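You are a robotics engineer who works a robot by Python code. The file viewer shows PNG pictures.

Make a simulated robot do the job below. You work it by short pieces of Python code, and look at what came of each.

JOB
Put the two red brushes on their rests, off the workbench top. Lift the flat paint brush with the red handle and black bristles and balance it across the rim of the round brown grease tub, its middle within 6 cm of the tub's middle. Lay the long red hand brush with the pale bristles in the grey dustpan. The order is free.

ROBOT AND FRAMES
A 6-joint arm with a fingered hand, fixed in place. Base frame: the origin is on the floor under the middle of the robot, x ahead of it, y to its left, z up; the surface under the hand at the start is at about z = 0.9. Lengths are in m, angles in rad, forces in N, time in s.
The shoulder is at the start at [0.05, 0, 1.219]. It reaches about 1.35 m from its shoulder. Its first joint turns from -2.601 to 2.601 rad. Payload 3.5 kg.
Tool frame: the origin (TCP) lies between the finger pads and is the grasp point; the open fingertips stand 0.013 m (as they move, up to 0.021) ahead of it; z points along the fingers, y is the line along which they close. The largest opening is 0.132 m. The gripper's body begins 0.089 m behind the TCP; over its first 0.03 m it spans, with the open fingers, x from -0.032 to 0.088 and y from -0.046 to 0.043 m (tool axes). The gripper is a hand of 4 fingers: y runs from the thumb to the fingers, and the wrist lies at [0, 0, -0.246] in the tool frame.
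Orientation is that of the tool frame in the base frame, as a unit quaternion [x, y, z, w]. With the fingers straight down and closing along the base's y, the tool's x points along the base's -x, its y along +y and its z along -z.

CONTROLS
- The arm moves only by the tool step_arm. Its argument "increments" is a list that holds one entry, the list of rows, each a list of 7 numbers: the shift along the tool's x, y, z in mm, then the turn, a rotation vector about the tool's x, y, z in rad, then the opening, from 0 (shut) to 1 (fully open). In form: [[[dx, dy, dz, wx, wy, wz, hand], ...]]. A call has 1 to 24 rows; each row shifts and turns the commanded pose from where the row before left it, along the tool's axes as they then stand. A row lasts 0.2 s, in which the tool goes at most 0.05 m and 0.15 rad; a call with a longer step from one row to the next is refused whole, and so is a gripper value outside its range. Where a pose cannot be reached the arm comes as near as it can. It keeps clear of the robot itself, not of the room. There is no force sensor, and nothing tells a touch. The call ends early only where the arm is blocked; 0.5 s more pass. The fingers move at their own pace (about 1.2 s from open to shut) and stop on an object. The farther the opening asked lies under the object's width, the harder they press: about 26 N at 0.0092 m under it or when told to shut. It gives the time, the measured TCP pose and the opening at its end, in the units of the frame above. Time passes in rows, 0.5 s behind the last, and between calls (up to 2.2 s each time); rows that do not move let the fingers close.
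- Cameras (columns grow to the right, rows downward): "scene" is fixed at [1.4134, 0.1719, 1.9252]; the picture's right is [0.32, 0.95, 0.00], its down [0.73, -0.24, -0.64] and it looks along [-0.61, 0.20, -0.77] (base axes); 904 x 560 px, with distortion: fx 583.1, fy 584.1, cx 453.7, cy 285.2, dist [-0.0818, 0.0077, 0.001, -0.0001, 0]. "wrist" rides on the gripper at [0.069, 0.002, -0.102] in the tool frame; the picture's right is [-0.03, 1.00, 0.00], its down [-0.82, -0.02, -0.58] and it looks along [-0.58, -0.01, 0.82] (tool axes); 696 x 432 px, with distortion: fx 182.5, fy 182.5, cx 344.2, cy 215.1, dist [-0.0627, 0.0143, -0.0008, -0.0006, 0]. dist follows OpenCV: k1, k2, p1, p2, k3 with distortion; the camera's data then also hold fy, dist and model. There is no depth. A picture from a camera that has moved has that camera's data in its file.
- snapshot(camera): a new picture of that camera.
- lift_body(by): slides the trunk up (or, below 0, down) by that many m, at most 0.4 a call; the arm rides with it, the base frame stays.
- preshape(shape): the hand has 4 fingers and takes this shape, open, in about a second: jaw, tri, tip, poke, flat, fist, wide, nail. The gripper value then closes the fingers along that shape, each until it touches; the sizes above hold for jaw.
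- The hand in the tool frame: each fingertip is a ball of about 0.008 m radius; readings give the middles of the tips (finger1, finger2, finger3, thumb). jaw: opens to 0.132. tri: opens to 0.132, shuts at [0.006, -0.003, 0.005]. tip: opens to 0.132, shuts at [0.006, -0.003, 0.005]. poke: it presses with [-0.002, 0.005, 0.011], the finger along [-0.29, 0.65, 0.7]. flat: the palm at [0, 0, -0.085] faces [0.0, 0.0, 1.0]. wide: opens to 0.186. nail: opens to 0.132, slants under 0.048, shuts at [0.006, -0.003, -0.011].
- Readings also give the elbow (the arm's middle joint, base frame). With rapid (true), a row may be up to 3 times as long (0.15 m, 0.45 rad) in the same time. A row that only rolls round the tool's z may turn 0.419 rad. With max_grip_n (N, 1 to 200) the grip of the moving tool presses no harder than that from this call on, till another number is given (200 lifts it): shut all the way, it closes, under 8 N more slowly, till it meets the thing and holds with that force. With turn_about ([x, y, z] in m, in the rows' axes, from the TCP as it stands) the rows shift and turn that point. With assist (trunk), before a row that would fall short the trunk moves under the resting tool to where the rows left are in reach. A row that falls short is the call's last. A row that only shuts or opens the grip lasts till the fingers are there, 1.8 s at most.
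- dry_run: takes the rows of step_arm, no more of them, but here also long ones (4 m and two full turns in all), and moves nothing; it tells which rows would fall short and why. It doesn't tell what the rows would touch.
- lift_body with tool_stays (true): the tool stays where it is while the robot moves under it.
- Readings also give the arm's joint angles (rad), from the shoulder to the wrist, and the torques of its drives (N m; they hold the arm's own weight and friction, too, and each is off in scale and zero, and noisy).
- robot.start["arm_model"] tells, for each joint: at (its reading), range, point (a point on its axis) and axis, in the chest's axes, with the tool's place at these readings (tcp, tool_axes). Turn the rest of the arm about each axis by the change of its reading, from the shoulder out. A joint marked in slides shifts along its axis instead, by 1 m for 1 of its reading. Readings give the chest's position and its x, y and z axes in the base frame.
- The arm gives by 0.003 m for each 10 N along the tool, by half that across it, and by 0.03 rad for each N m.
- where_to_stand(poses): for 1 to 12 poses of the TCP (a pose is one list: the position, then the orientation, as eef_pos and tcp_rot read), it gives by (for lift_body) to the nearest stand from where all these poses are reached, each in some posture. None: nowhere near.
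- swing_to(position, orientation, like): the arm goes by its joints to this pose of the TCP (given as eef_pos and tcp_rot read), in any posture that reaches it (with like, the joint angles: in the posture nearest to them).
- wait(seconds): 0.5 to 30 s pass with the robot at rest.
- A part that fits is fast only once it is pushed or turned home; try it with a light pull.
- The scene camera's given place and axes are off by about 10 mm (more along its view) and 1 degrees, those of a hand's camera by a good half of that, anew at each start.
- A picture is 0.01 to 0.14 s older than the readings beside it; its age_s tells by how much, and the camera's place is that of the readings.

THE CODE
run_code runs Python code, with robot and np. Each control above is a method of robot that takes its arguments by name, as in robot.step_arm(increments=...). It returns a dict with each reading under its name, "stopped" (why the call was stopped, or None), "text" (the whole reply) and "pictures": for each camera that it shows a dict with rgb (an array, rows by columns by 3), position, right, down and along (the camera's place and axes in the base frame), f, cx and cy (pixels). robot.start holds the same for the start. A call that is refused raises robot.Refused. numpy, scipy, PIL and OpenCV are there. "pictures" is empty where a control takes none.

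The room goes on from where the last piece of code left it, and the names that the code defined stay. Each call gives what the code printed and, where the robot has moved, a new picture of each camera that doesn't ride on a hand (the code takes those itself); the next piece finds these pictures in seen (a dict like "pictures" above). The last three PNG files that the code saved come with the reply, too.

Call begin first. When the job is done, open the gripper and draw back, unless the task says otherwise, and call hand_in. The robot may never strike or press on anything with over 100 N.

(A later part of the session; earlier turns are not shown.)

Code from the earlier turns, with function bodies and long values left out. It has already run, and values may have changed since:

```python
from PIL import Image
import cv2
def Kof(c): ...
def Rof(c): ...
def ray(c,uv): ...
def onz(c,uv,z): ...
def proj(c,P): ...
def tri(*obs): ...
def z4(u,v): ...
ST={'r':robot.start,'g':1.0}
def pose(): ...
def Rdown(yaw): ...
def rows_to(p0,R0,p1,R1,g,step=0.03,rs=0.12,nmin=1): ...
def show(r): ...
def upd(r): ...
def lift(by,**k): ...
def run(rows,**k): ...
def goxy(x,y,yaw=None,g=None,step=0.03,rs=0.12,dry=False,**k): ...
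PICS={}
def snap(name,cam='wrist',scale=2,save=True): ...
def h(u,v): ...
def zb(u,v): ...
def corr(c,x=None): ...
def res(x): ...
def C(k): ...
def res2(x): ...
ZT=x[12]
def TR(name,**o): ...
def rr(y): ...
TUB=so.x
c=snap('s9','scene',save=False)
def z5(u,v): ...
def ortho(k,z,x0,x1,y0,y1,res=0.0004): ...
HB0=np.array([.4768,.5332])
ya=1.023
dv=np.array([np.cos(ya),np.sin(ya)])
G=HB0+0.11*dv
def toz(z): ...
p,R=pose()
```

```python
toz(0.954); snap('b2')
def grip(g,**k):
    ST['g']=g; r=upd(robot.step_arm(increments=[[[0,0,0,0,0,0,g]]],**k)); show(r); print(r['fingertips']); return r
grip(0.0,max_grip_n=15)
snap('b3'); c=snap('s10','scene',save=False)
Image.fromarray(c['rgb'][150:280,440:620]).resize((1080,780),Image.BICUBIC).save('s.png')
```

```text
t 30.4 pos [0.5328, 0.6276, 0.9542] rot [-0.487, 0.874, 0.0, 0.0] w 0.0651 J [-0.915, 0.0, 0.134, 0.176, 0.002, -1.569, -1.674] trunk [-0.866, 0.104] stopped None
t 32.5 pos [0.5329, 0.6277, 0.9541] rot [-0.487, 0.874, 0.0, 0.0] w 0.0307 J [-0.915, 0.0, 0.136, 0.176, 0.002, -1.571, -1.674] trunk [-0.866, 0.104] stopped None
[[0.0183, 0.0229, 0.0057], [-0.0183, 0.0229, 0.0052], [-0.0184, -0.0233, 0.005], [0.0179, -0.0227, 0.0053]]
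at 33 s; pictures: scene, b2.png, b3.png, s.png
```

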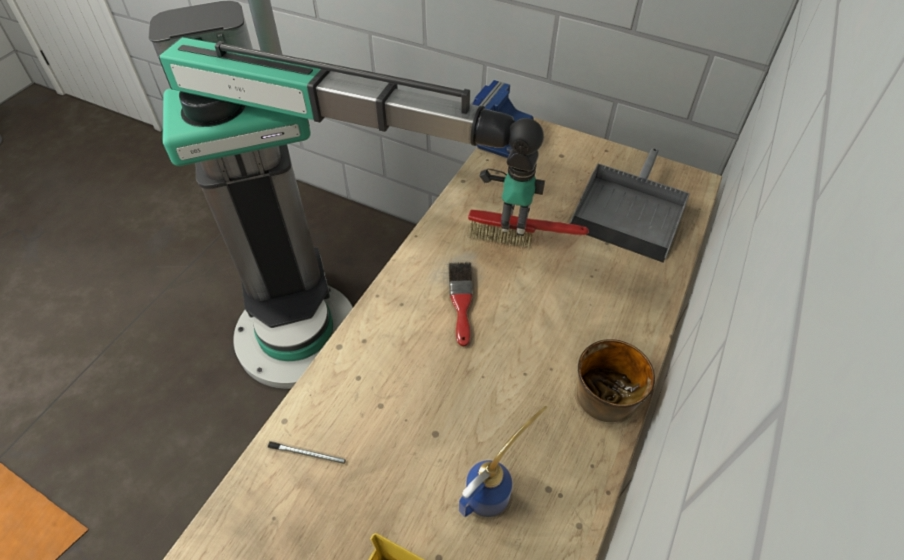

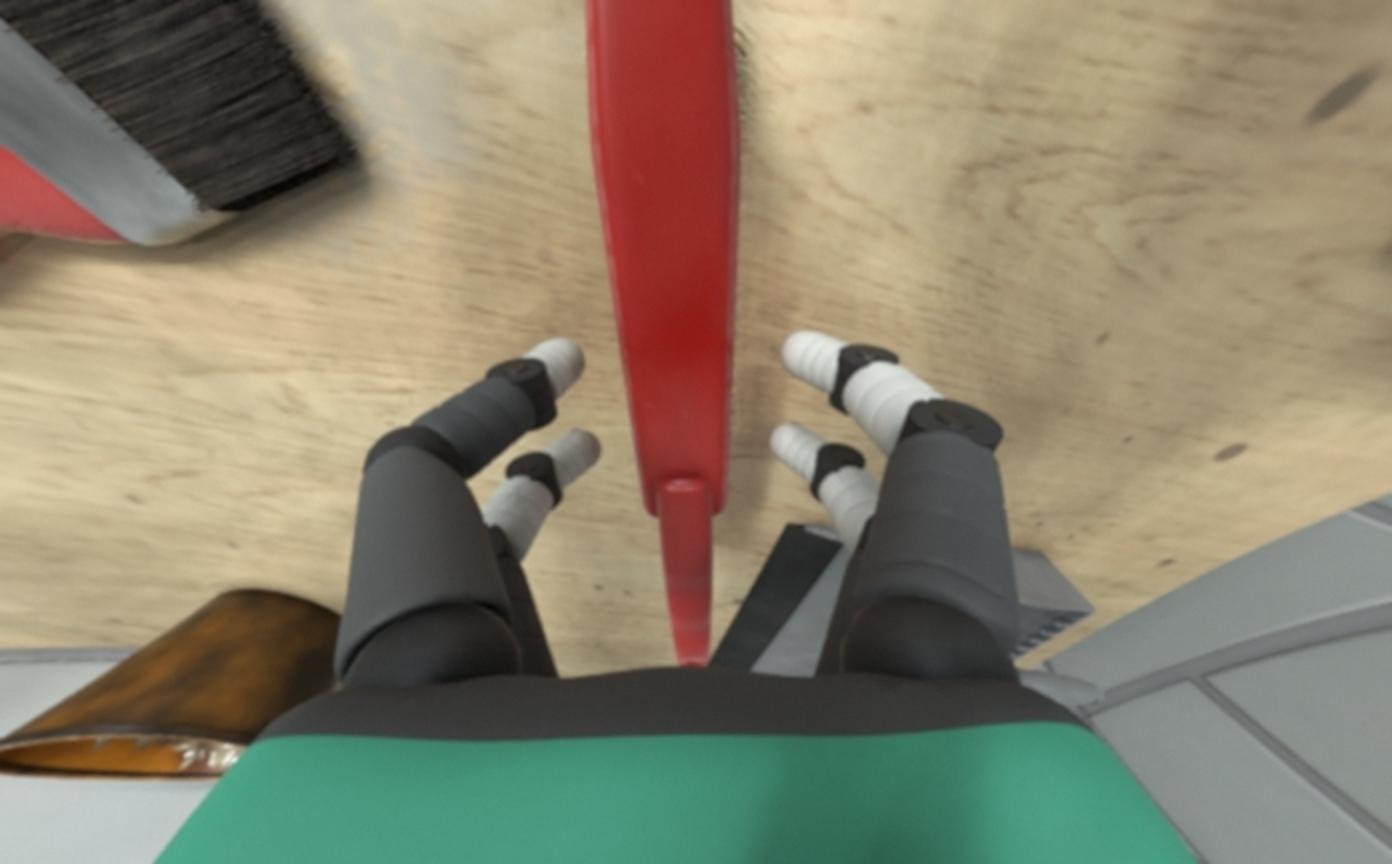

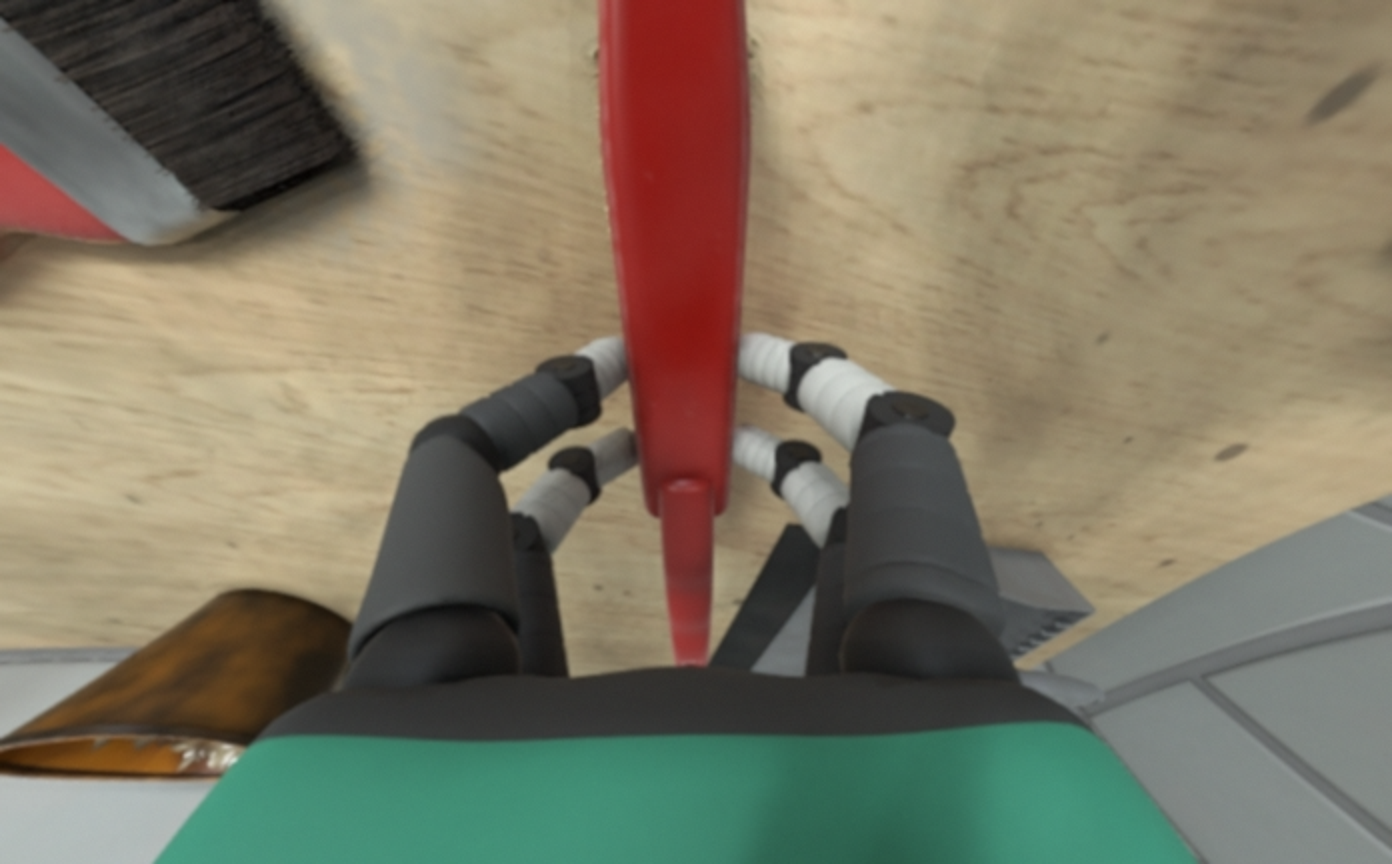

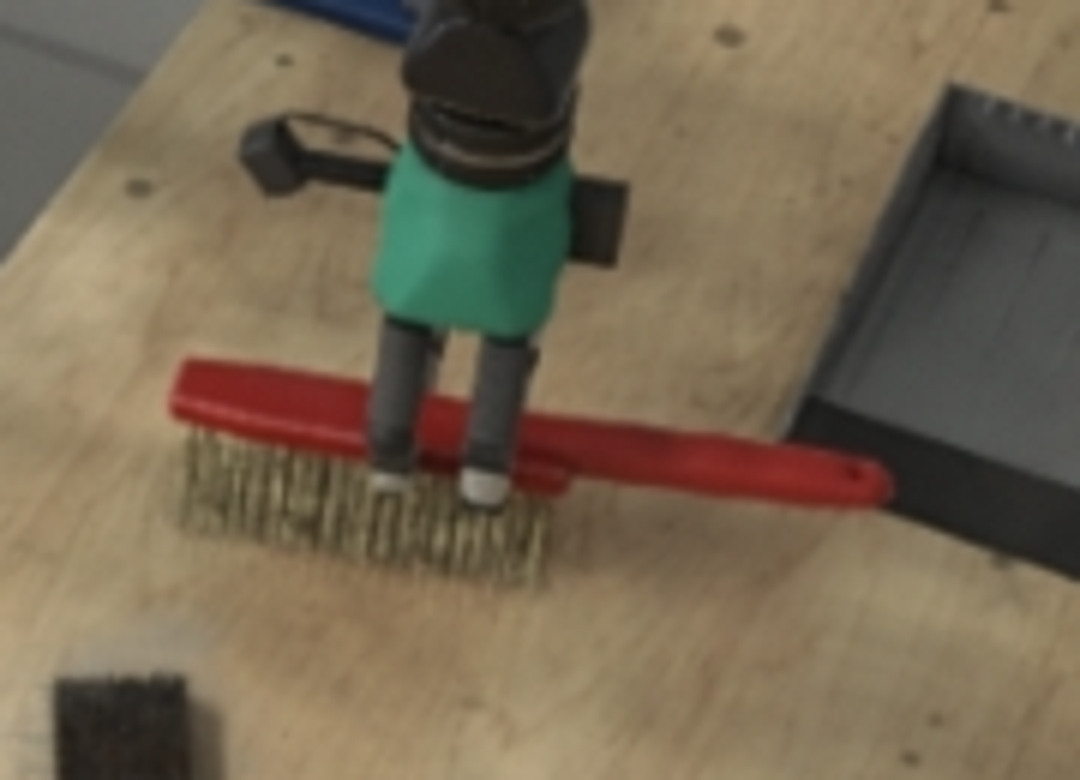

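```python
ZG=pose()[0][2]
toz(0.975); toz(1.04)
snap('b4'); c=snap('s11','scene',save=False)
Image.fromarray(c['rgb'][120:280,440:700]).resize((1300,800),Image.BICUBIC).save('s.png')
```

```text
t 33.4 pos [0.5328, 0.6289, 0.977] rot [-0.487, 0.874, 0.0, 0.0] w 0.0309 J [-0.915, 0.0, 0.136, 0.176, 0.002, -1.569, -1.674] trunk [-0.887, 0.083] stopped None
t 34.7 pos [0.5334, 0.6293, 1.0393] rot [-0.487, 0.874, 0.0, 0.0] w 0.0309 J [-0.915, 0.0, 0.136, 0.176, 0.002, -1.569, -1.674] trunk [-0.95, 0.02] stopped None
at 35 s; pictures: scene, b4.png, s.png
```

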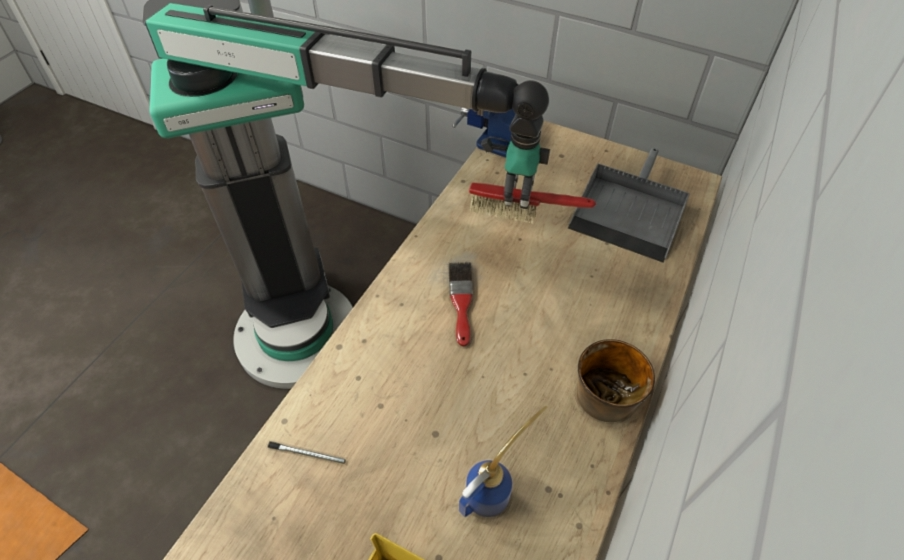

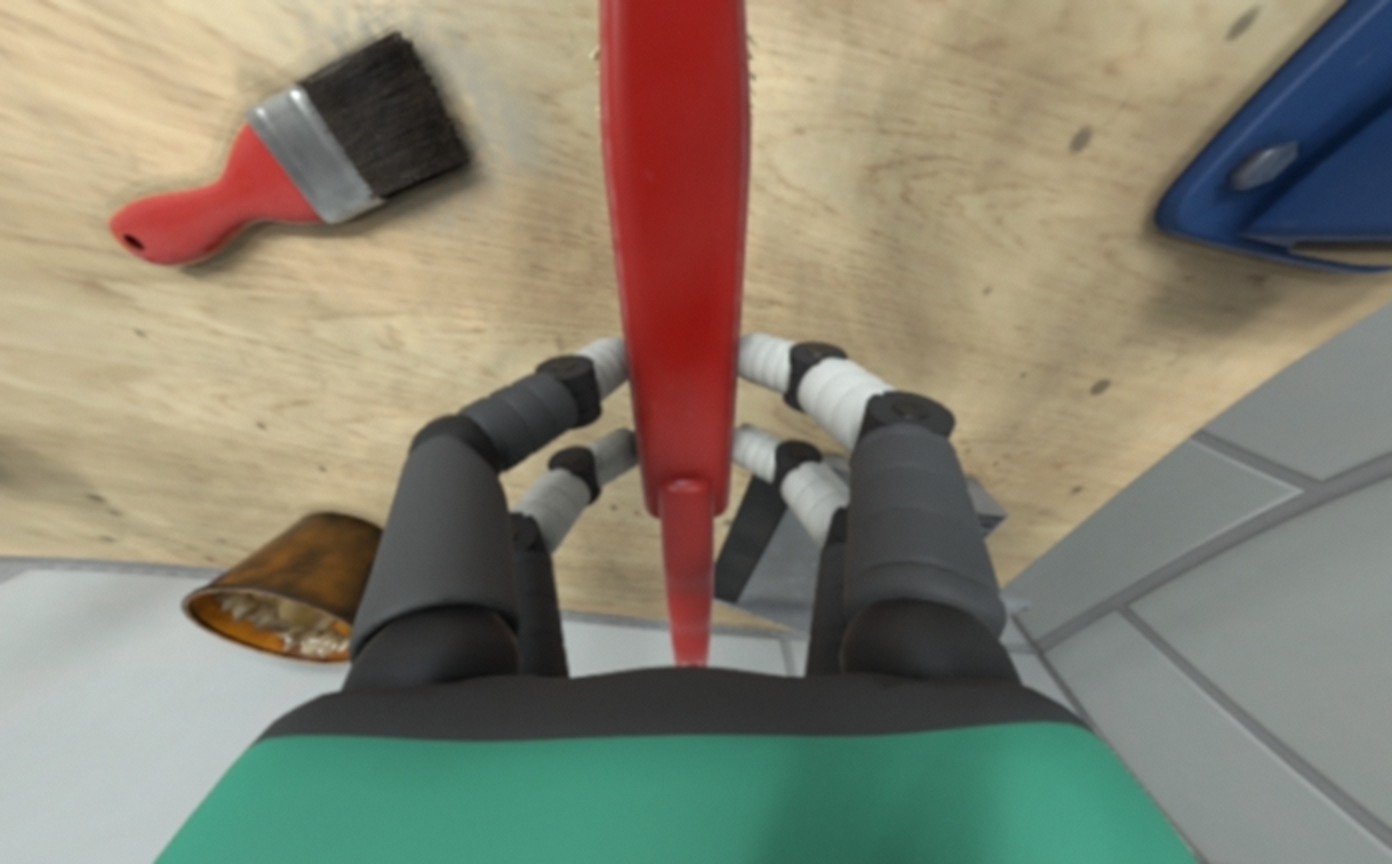

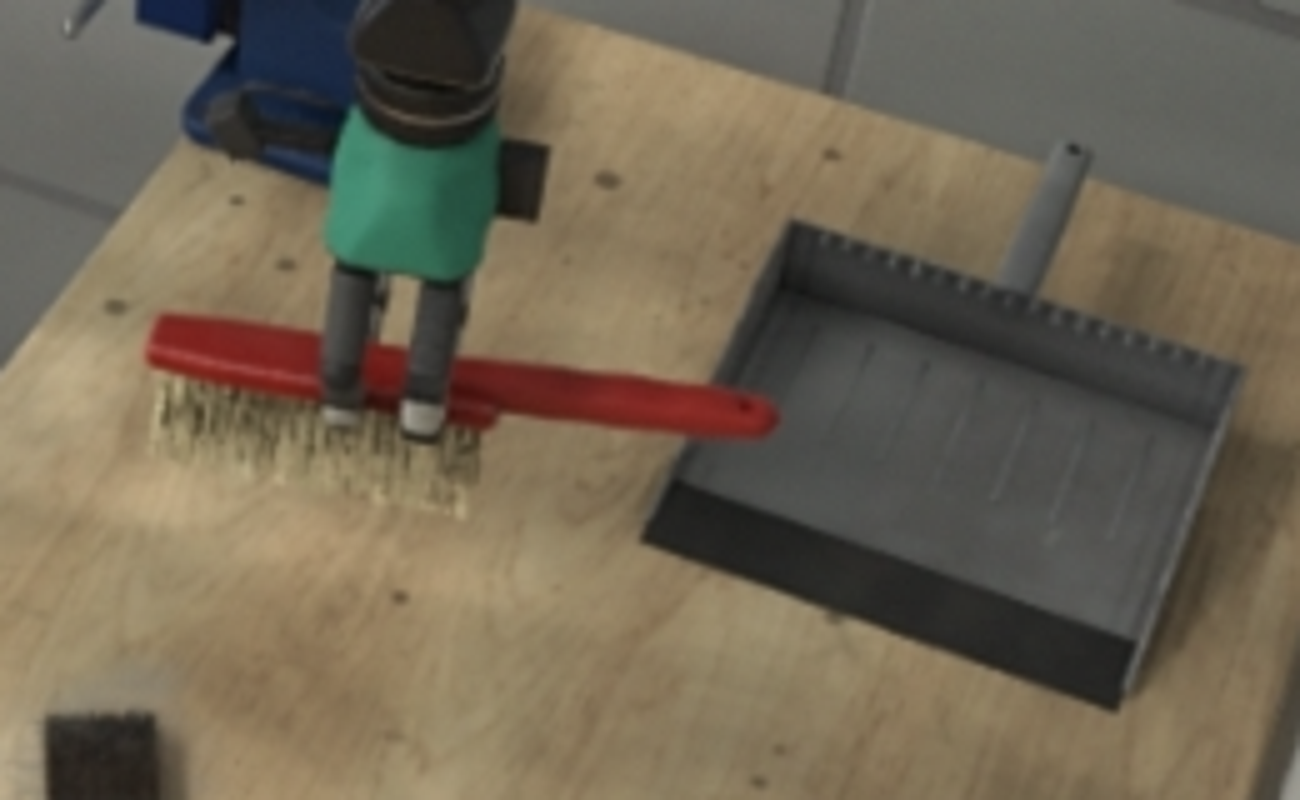

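```python
goxy(.54,.80,0.5,step=.02,rs=.08)
goxy(.541,.930,0.05,step=.02,rs=.08)
snap('b5'); c=snap('s12','scene',save=False)
Image.fromarray(c['rgb'][100:280,520:740]).resize((1100,900),Image.BICUBIC).save('s.png')
```

```text
t 36.9 pos [0.539, 0.7984, 1.04] rot [-0.251, 0.968, -0.001, 0.002] w 0.0309 J [-1.023, 0.0, 0.208, 0.248, -0.003, -1.567, -1.058] trunk [-0.95, 0.02] stopped None
t 38.7 pos [0.5422, 0.9304, 1.0408] rot [-0.024, 1.0, 0.002, 0.0] w 0.0309 J [-1.084, 0.0, 0.267, 0.304, 0.003, -1.566, -0.534] trunk [-0.95, 0.02] stopped None
at 39 s; pictures: scene, b5.png, s.png
```

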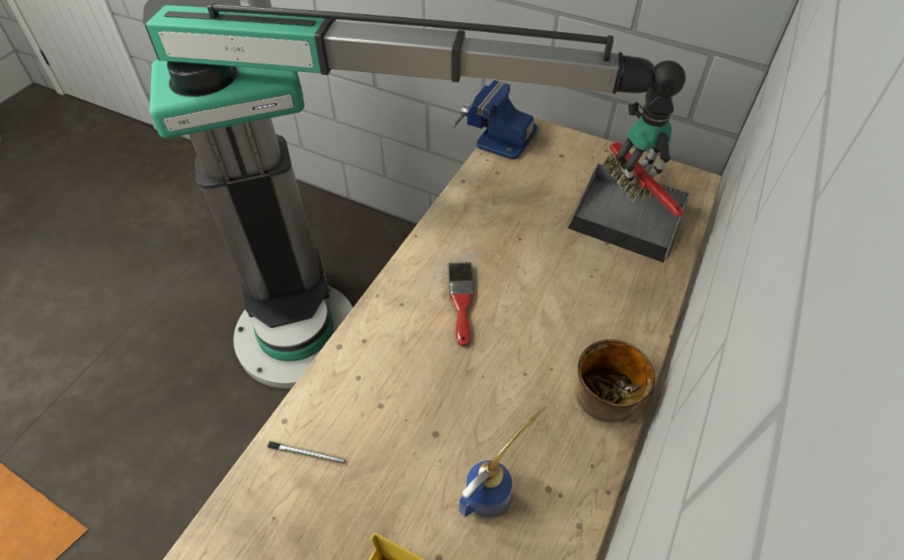

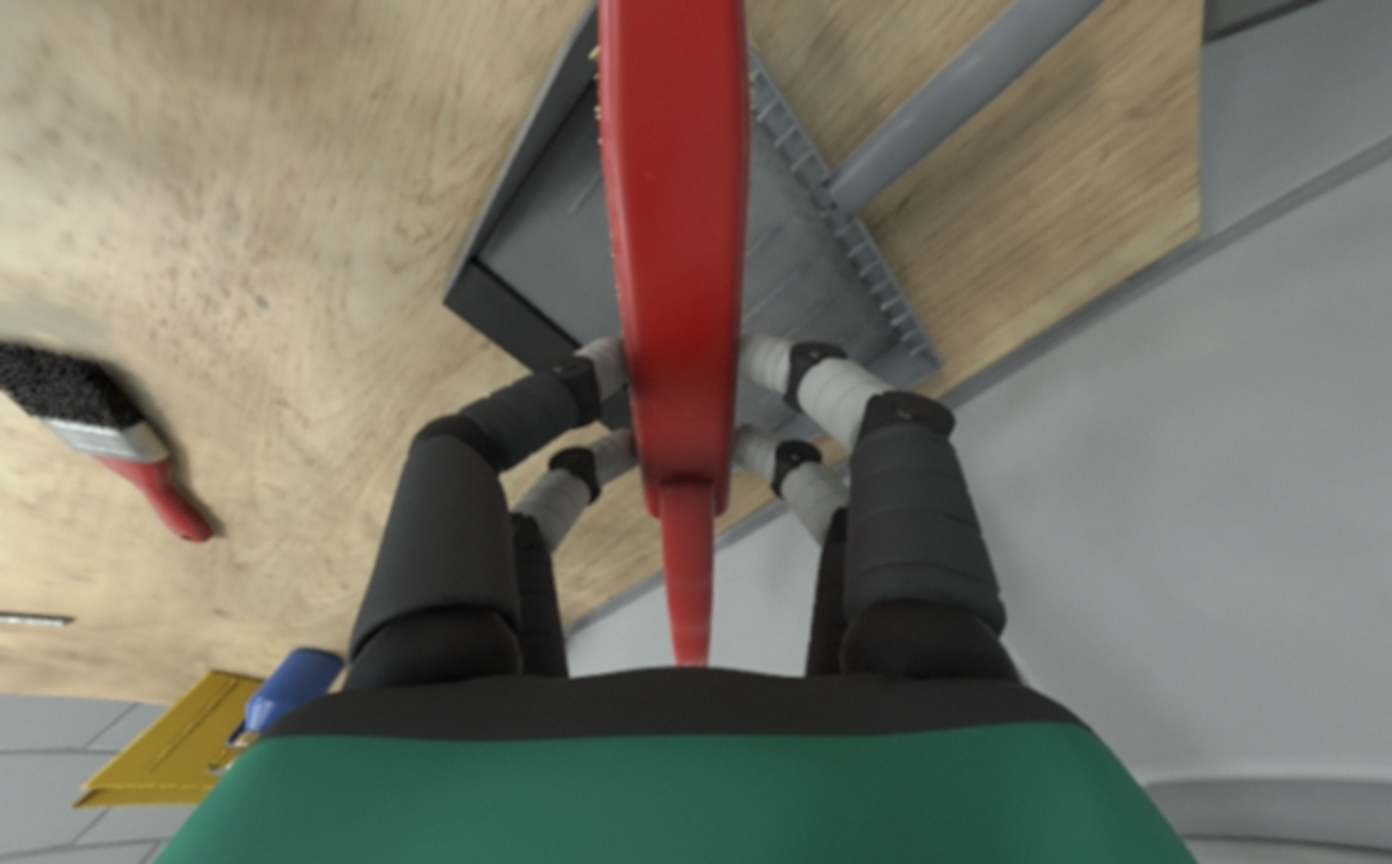

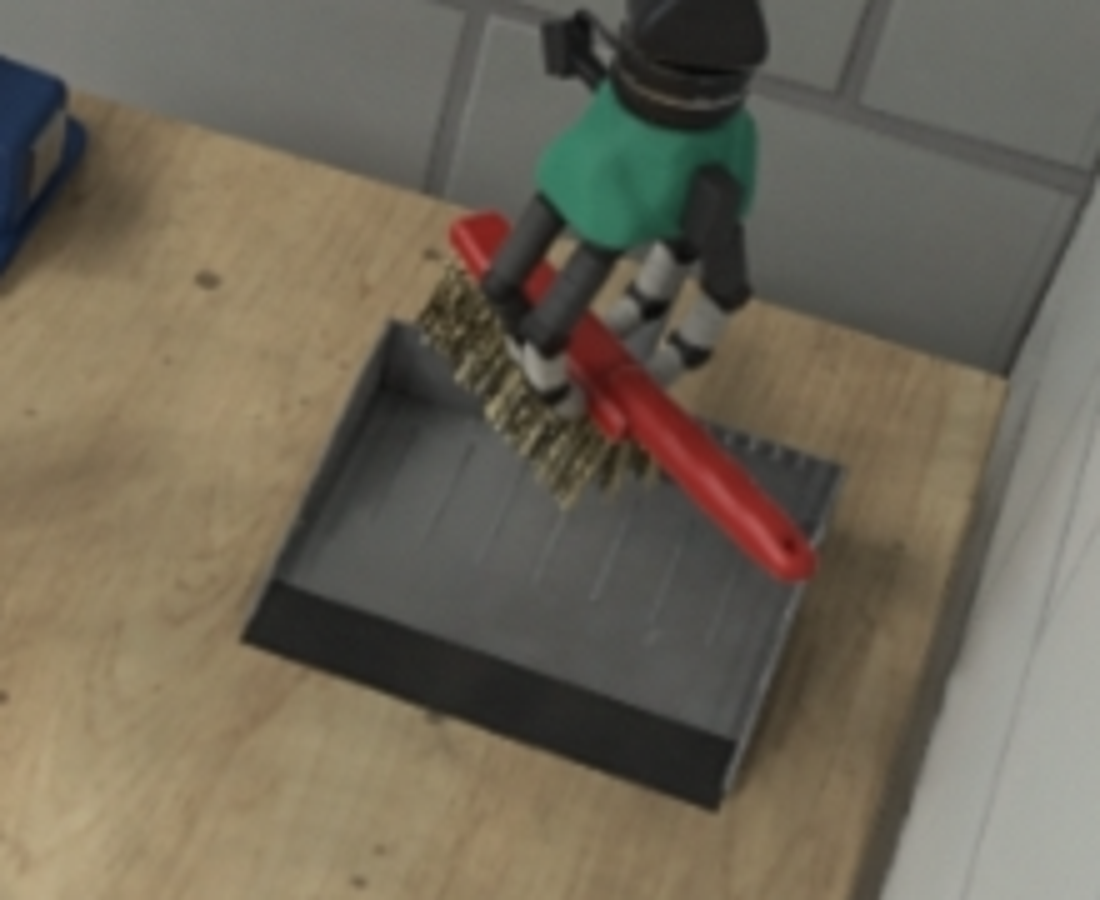

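```python
def z6(u,v): return (520+(u+.5)/5-.5,100+(v+.5)/5-.5)
TR('strip near',b5=h(474,259),a7=h(620,177),s12=z6(276,581),a6=h(770,438),a5=h(1003,323))
TR('lip near',b5=h(444,302),a7=h(547,152),s12=z6(241,640),a6=h(726,420),a5=h(952,303))
TR('rib1 front',b5=h(571,212),a7=h(712,250))
goxy(.551,.927,0.06,step=.01)
toz(0.975)
snap('b6'); c=snap('s13','scene',save=False)
Image.fromarray(c['rgb'][100:280,520:740]).resize((1100,900),Image.BICUBIC).save('s.png')
```

```text
strip near [0.5149 0.802  0.9035] [0.0014, 0.0013, 0.0011, 0.0028, 0.0012]
lip near [0.5423 0.7697 0.8973] [0.0009, 0.0009, 0.0003, 0.0013, 0.0013]
rib1 front [0.4881 0.8649 0.9003] [0.0003, 0.0003]
t 39.3 pos [0.5502, 0.9265, 1.0395] rot [-0.029, 1.0, 0.0, -0.002] w 0.0309 J [-1.075, 0.0, 0.269, 0.305, 0.002, -1.574, -0.553] trunk [-0.95, 0.02] stopped None
t 40.6 pos [0.5502, 0.9268, 0.9757] rot [-0.029, 1.0, 0.0, -0.002] w 0.0309 J [-1.075, 0.0, 0.267, 0.305, 0.002, -1.574, -0.553] trunk [-0.886, 0.084] stopped None
at 41 s; pictures: scene, b6.png, s.png
```

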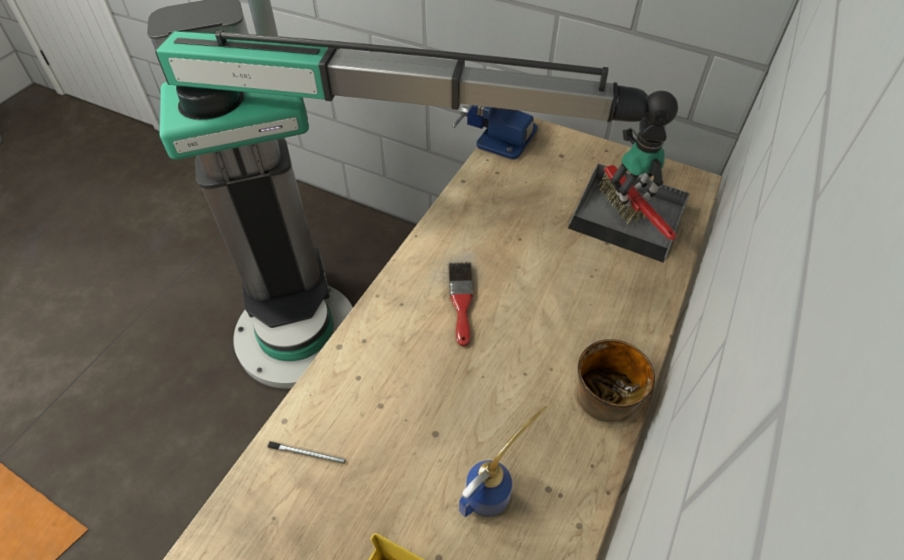

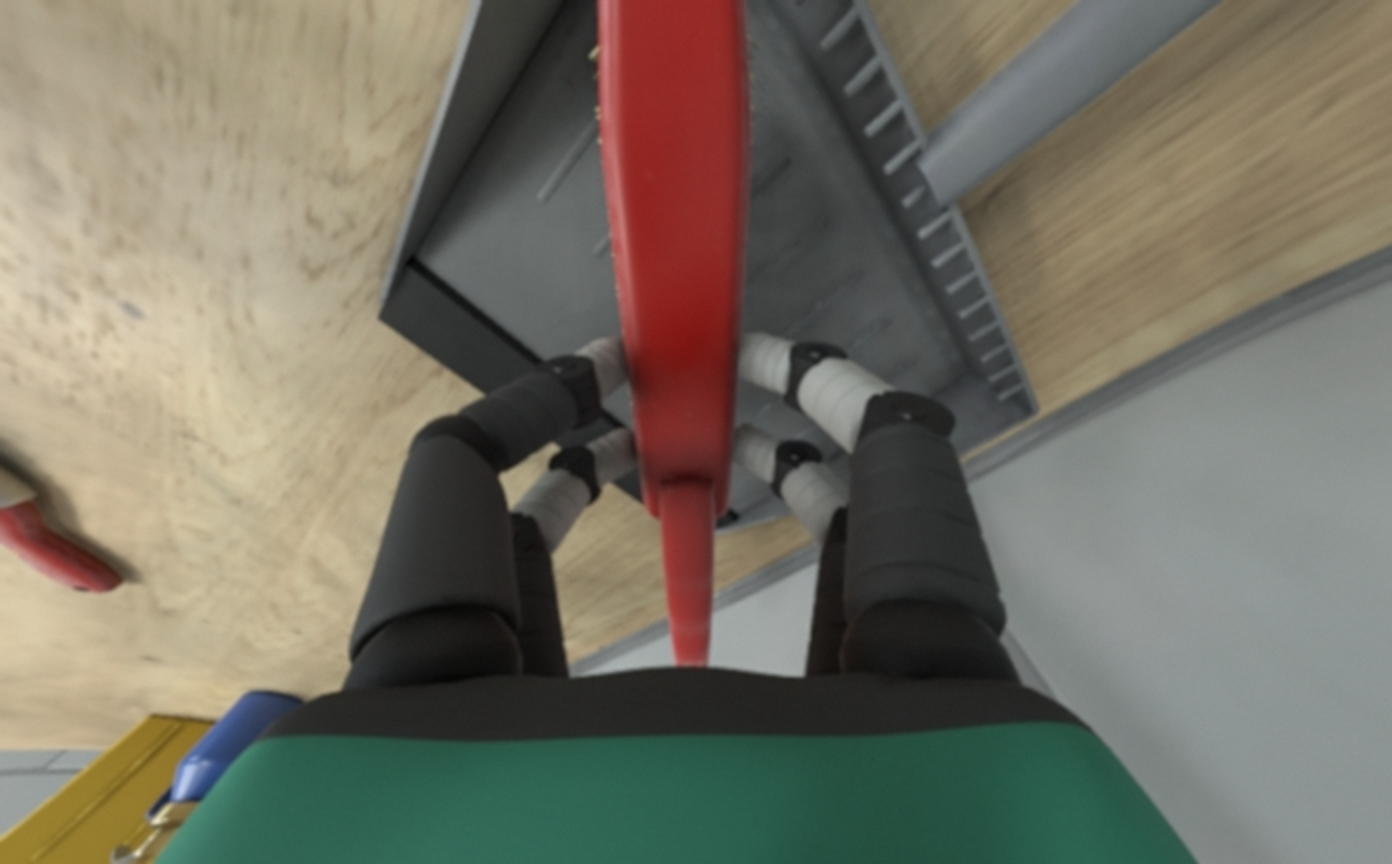

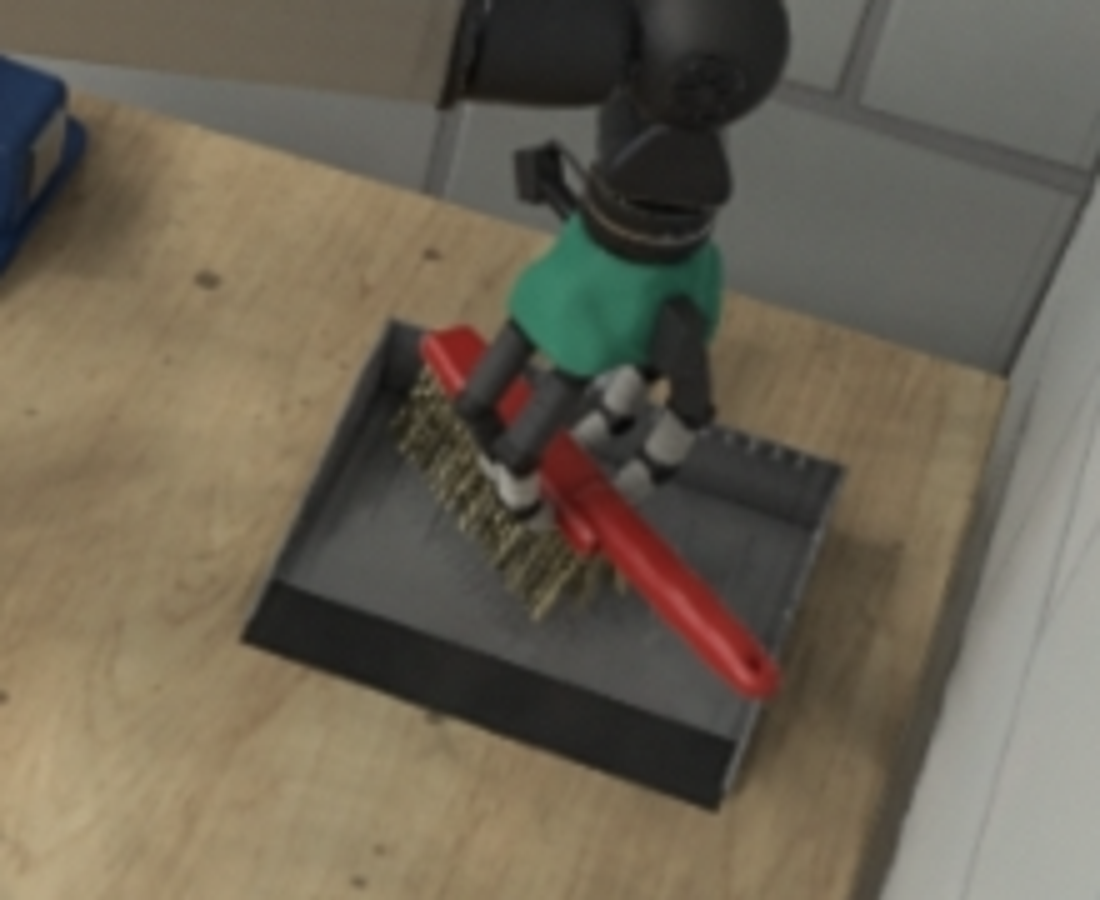

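```python
goxy(.543,.927,0.06,step=.005)
toz(0.962); r=toz(0.9565); print(r['joint torques'])
snap('b7'); c=snap('s14','scene',save=False)
Image.fromarray(c['rgb'][100:280,520:740]).resize((1100,900),Image.BICUBIC).save('s.png')
```

```text
t 41.8 pos [0.5434, 0.9278, 0.975] rot [-0.029, 1.0, 0.0, -0.002] w 0.0309 J [-1.082, 0.0, 0.267, 0.304, 0.002, -1.574, -0.546] trunk [-0.886, 0.084] stopped None
t 42.7 pos [0.5437, 0.9271, 0.9619] rot [-0.029, 1.0, 0.0, -0.002] w 0.0309 J [-1.082, 0.0, 0.267, 0.304, 0.002, -1.574, -0.546] trunk [-0.873, 0.097] stopped None
t 43.3 pos [0.5422, 0.9266, 0.958] rot [-0.029, 1.0, 0.0, -0.002] w 0.0311 J [-1.082, 0.0, 0.267, 0.304, 0.002, -1.574, -0.548] trunk [-0.867, 0.103] stopped None
[-0.32, 0.03, 0.65, 0.5, 0.24, -0.04, -0.03]
at 43 s; pictures: scene, b7.png, s.png
```

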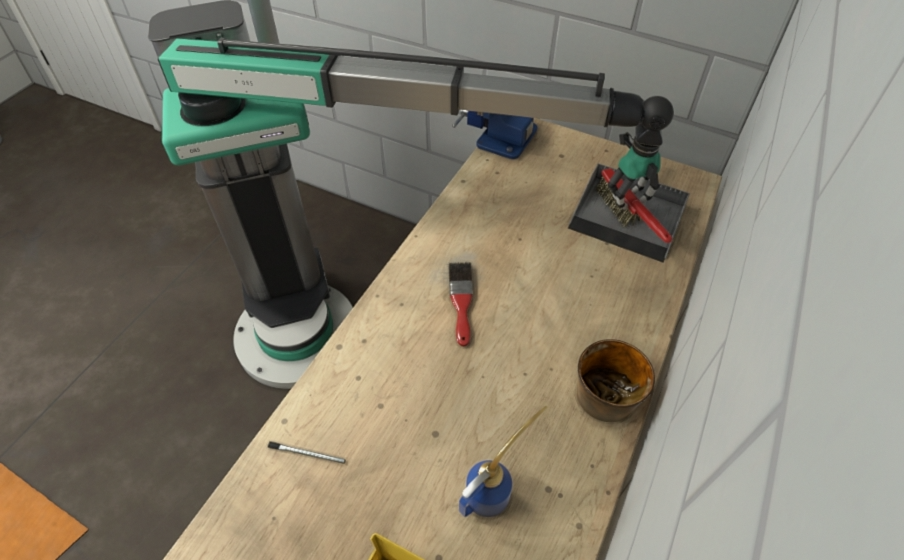

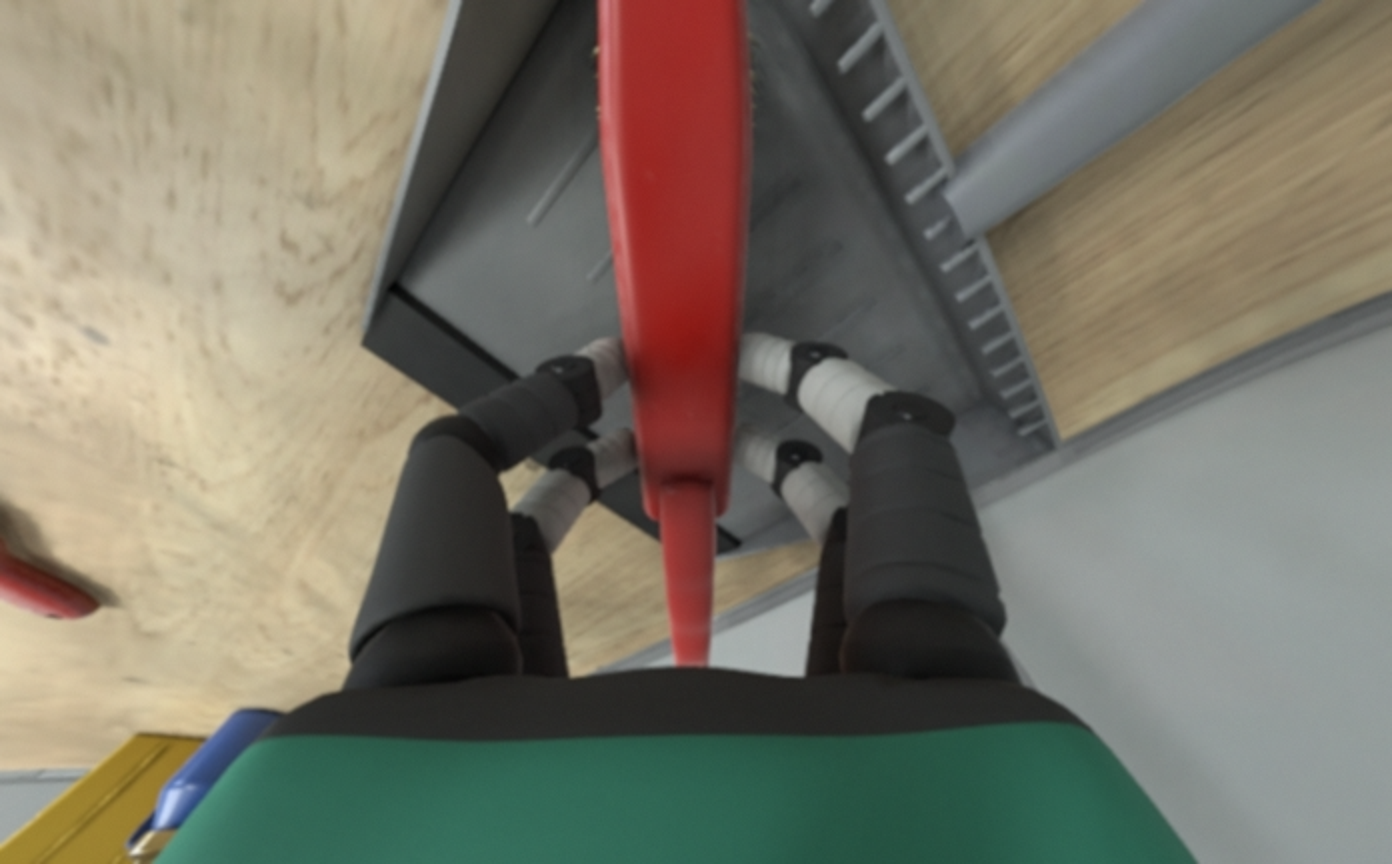

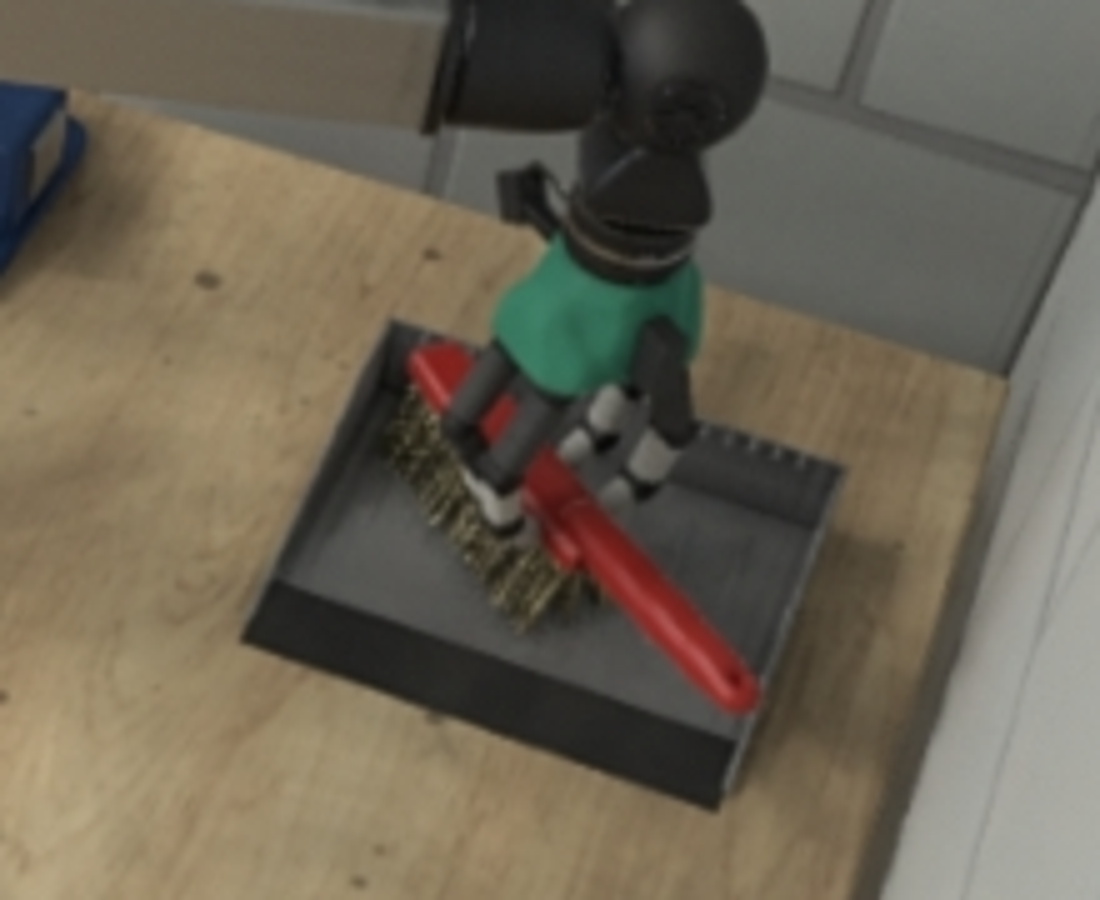

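```python
run([[0,0,0,0,0,0,g] for g in [.2,.24,.27,.3,.34,.4,.46,.5]]); ST['g']=.5
snap('b8')
toz(1.05)
snap('b9'); c=snap('s15','scene',save=False)
Image.fromarray(c['rgb'][100:280,520:740]).resize((1100,900),Image.BICUBIC).save('s.png')
```

```text
t 46.1 pos [0.5431, 0.9257, 0.9558] rot [-0.029, 1.0, 0.0, -0.002] w 0.0654 J [-1.082, 0.0, 0.267, 0.304, 0.002, -1.574, -0.548] trunk [-0.867, 0.103] stopped None
t 47.7 pos [0.5419, 0.9267, 1.05] rot [-0.029, 1.0, 0.0, -0.002] w 0.0655 J [-1.082, 0.0, 0.267, 0.304, 0.002, -1.574, -0.546] trunk [-0.962, 0.008] stopped None
at 48 s; pictures: scene, b8.png, b9.png, s.png
```

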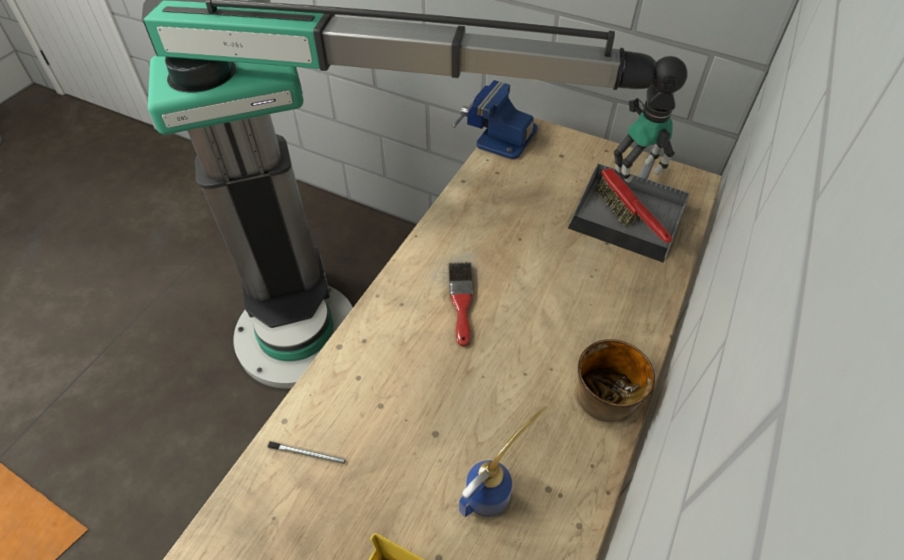

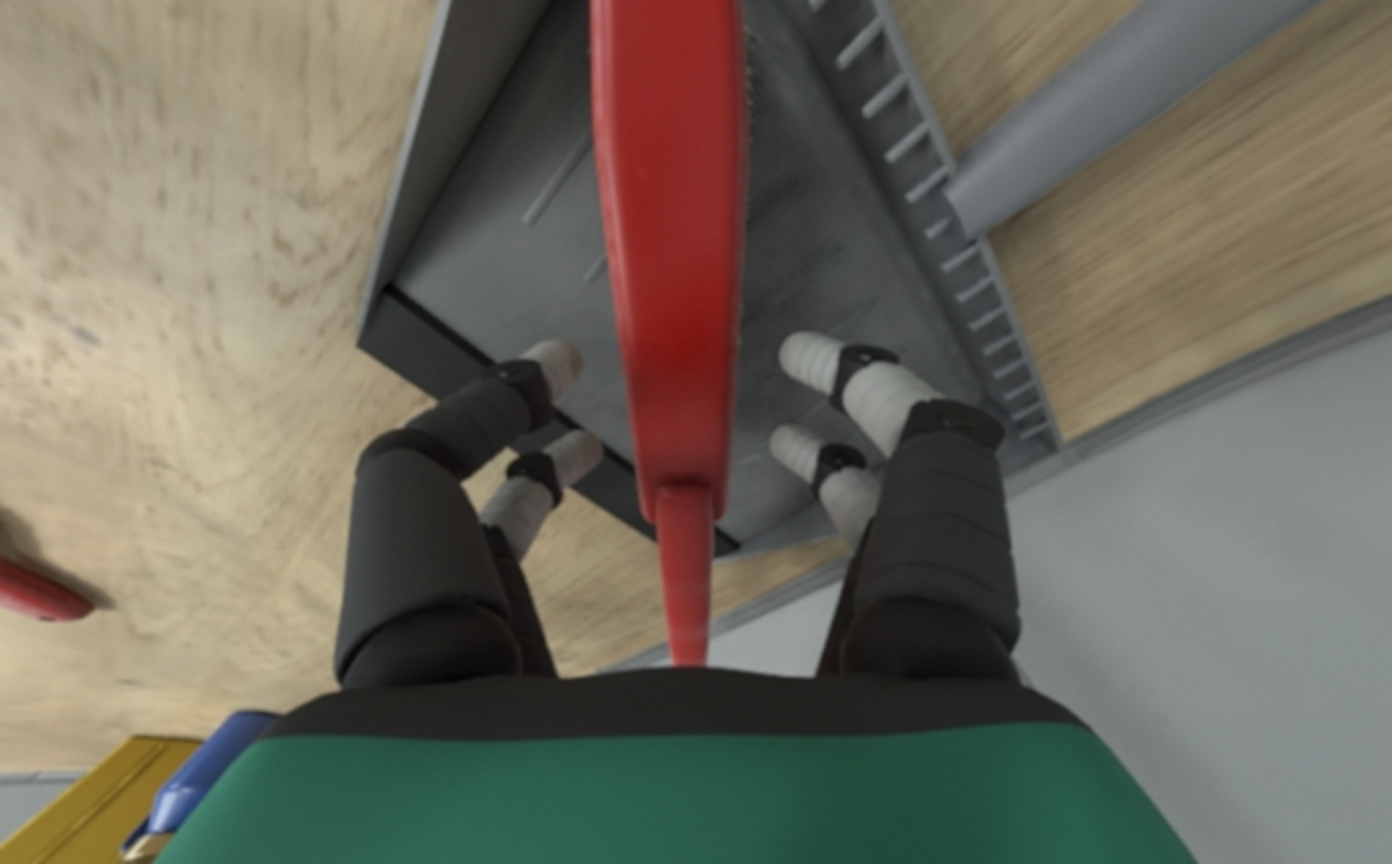

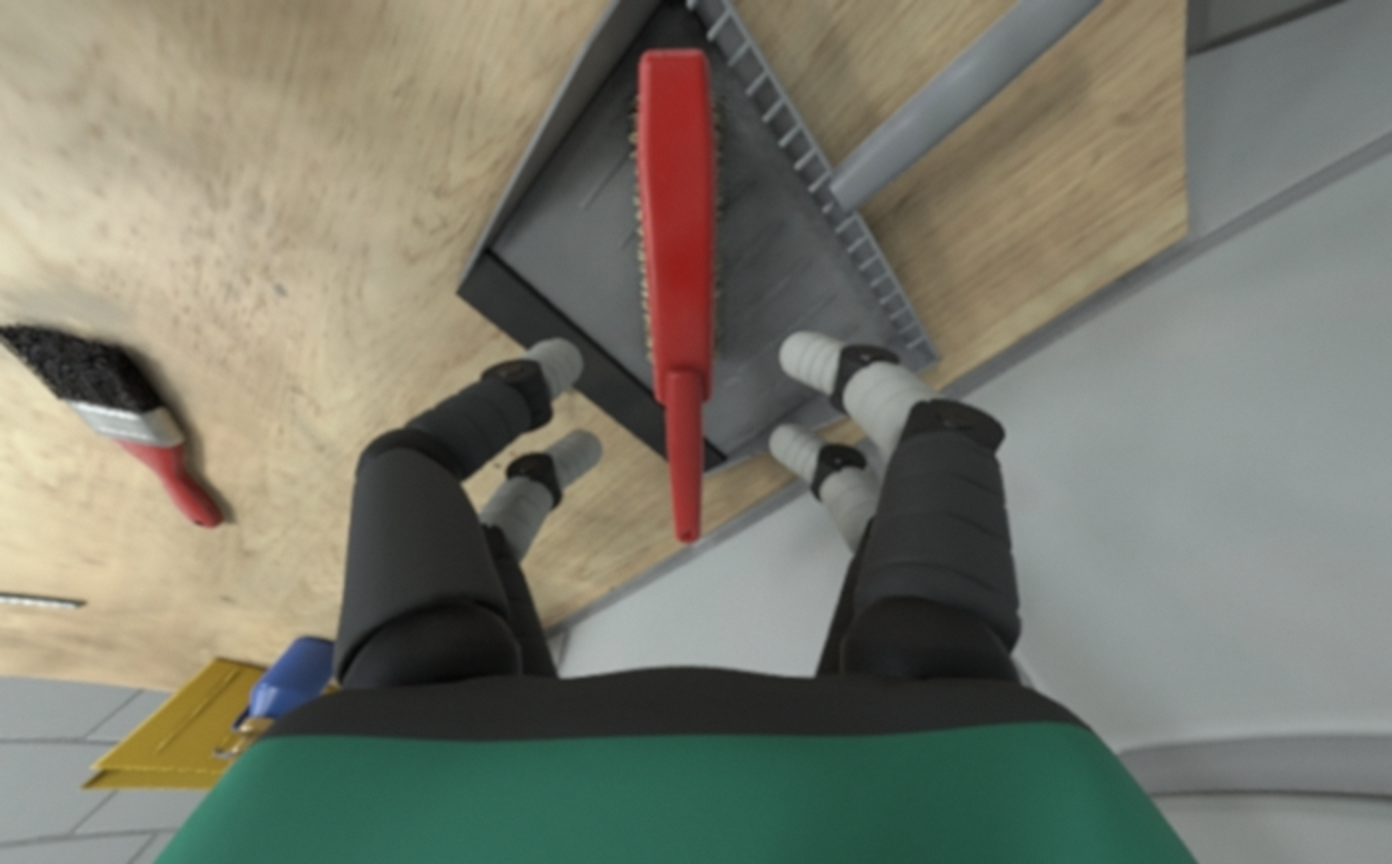

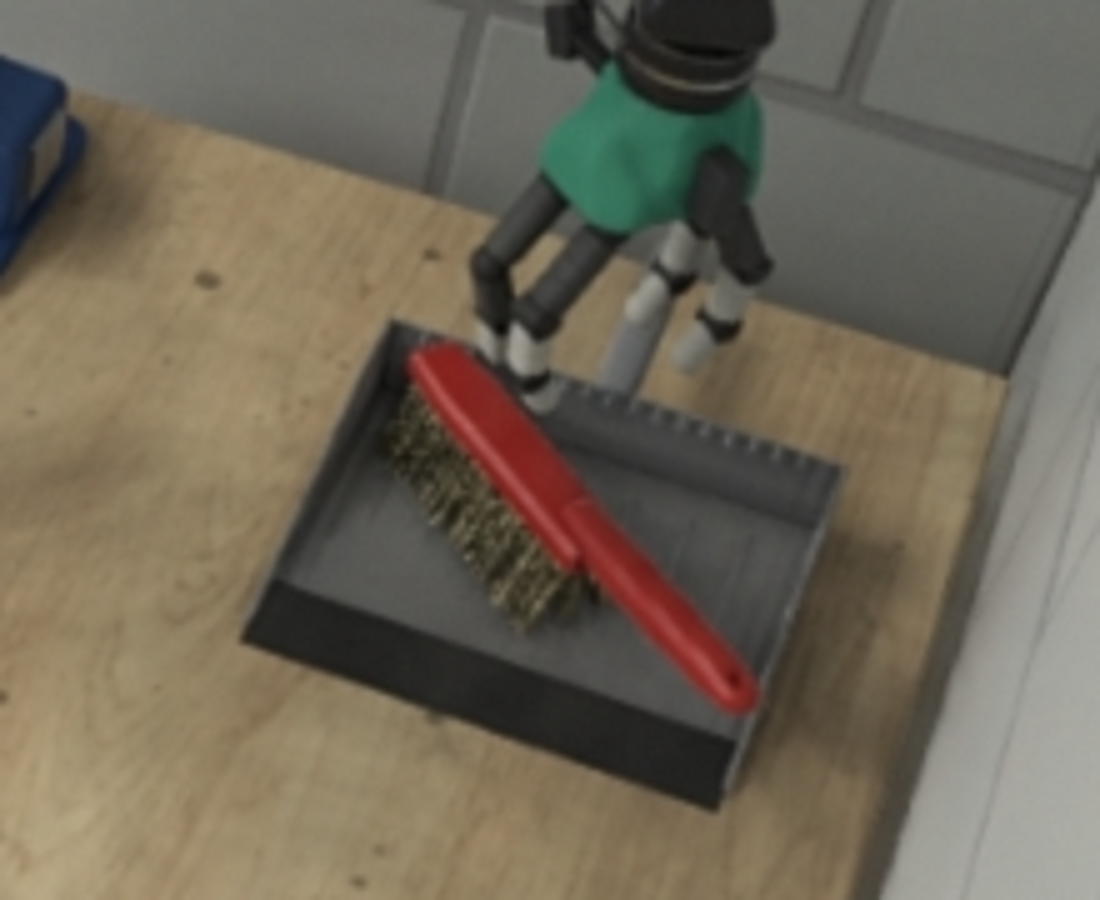

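```python
ST['g']=0.58
goxy(.62,.66,-0.1); goxy(.652,.456,-0.2855)
toz(0.94); snap('c1')
Image.fromarray(ortho('c1',.908,.56,.80,.38,.54,.00025)).save('o2.png')
```

```text
t 50.3 pos [0.6214, 0.6595, 1.0504] rot [0.047, 0.999, 0.0, 0.003] w 0.075 J [-0.859, 0.0, 0.18, 0.213, -0.005, -1.567, -0.618] trunk [-0.962, 0.008] stopped None
t 52.4 pos [0.6507, 0.4561, 1.0512] rot [0.144, 0.99, -0.001, -0.001] w 0.075 J [-0.649, 0.0, 0.12, 0.154, 0.0, -1.573, -0.634] trunk [-0.962, 0.008] stopped None
t 54.1 pos [0.6511, 0.4566, 0.9397] rot [0.144, 0.99, -0.001, 0.0] w 0.075 J [-0.649, 0.0, 0.12, 0.154, 0.0, -1.573, -0.634] trunk [-0.85, 0.12] stopped None
at 54 s; pictures: scene, c1.png, o2.png
```

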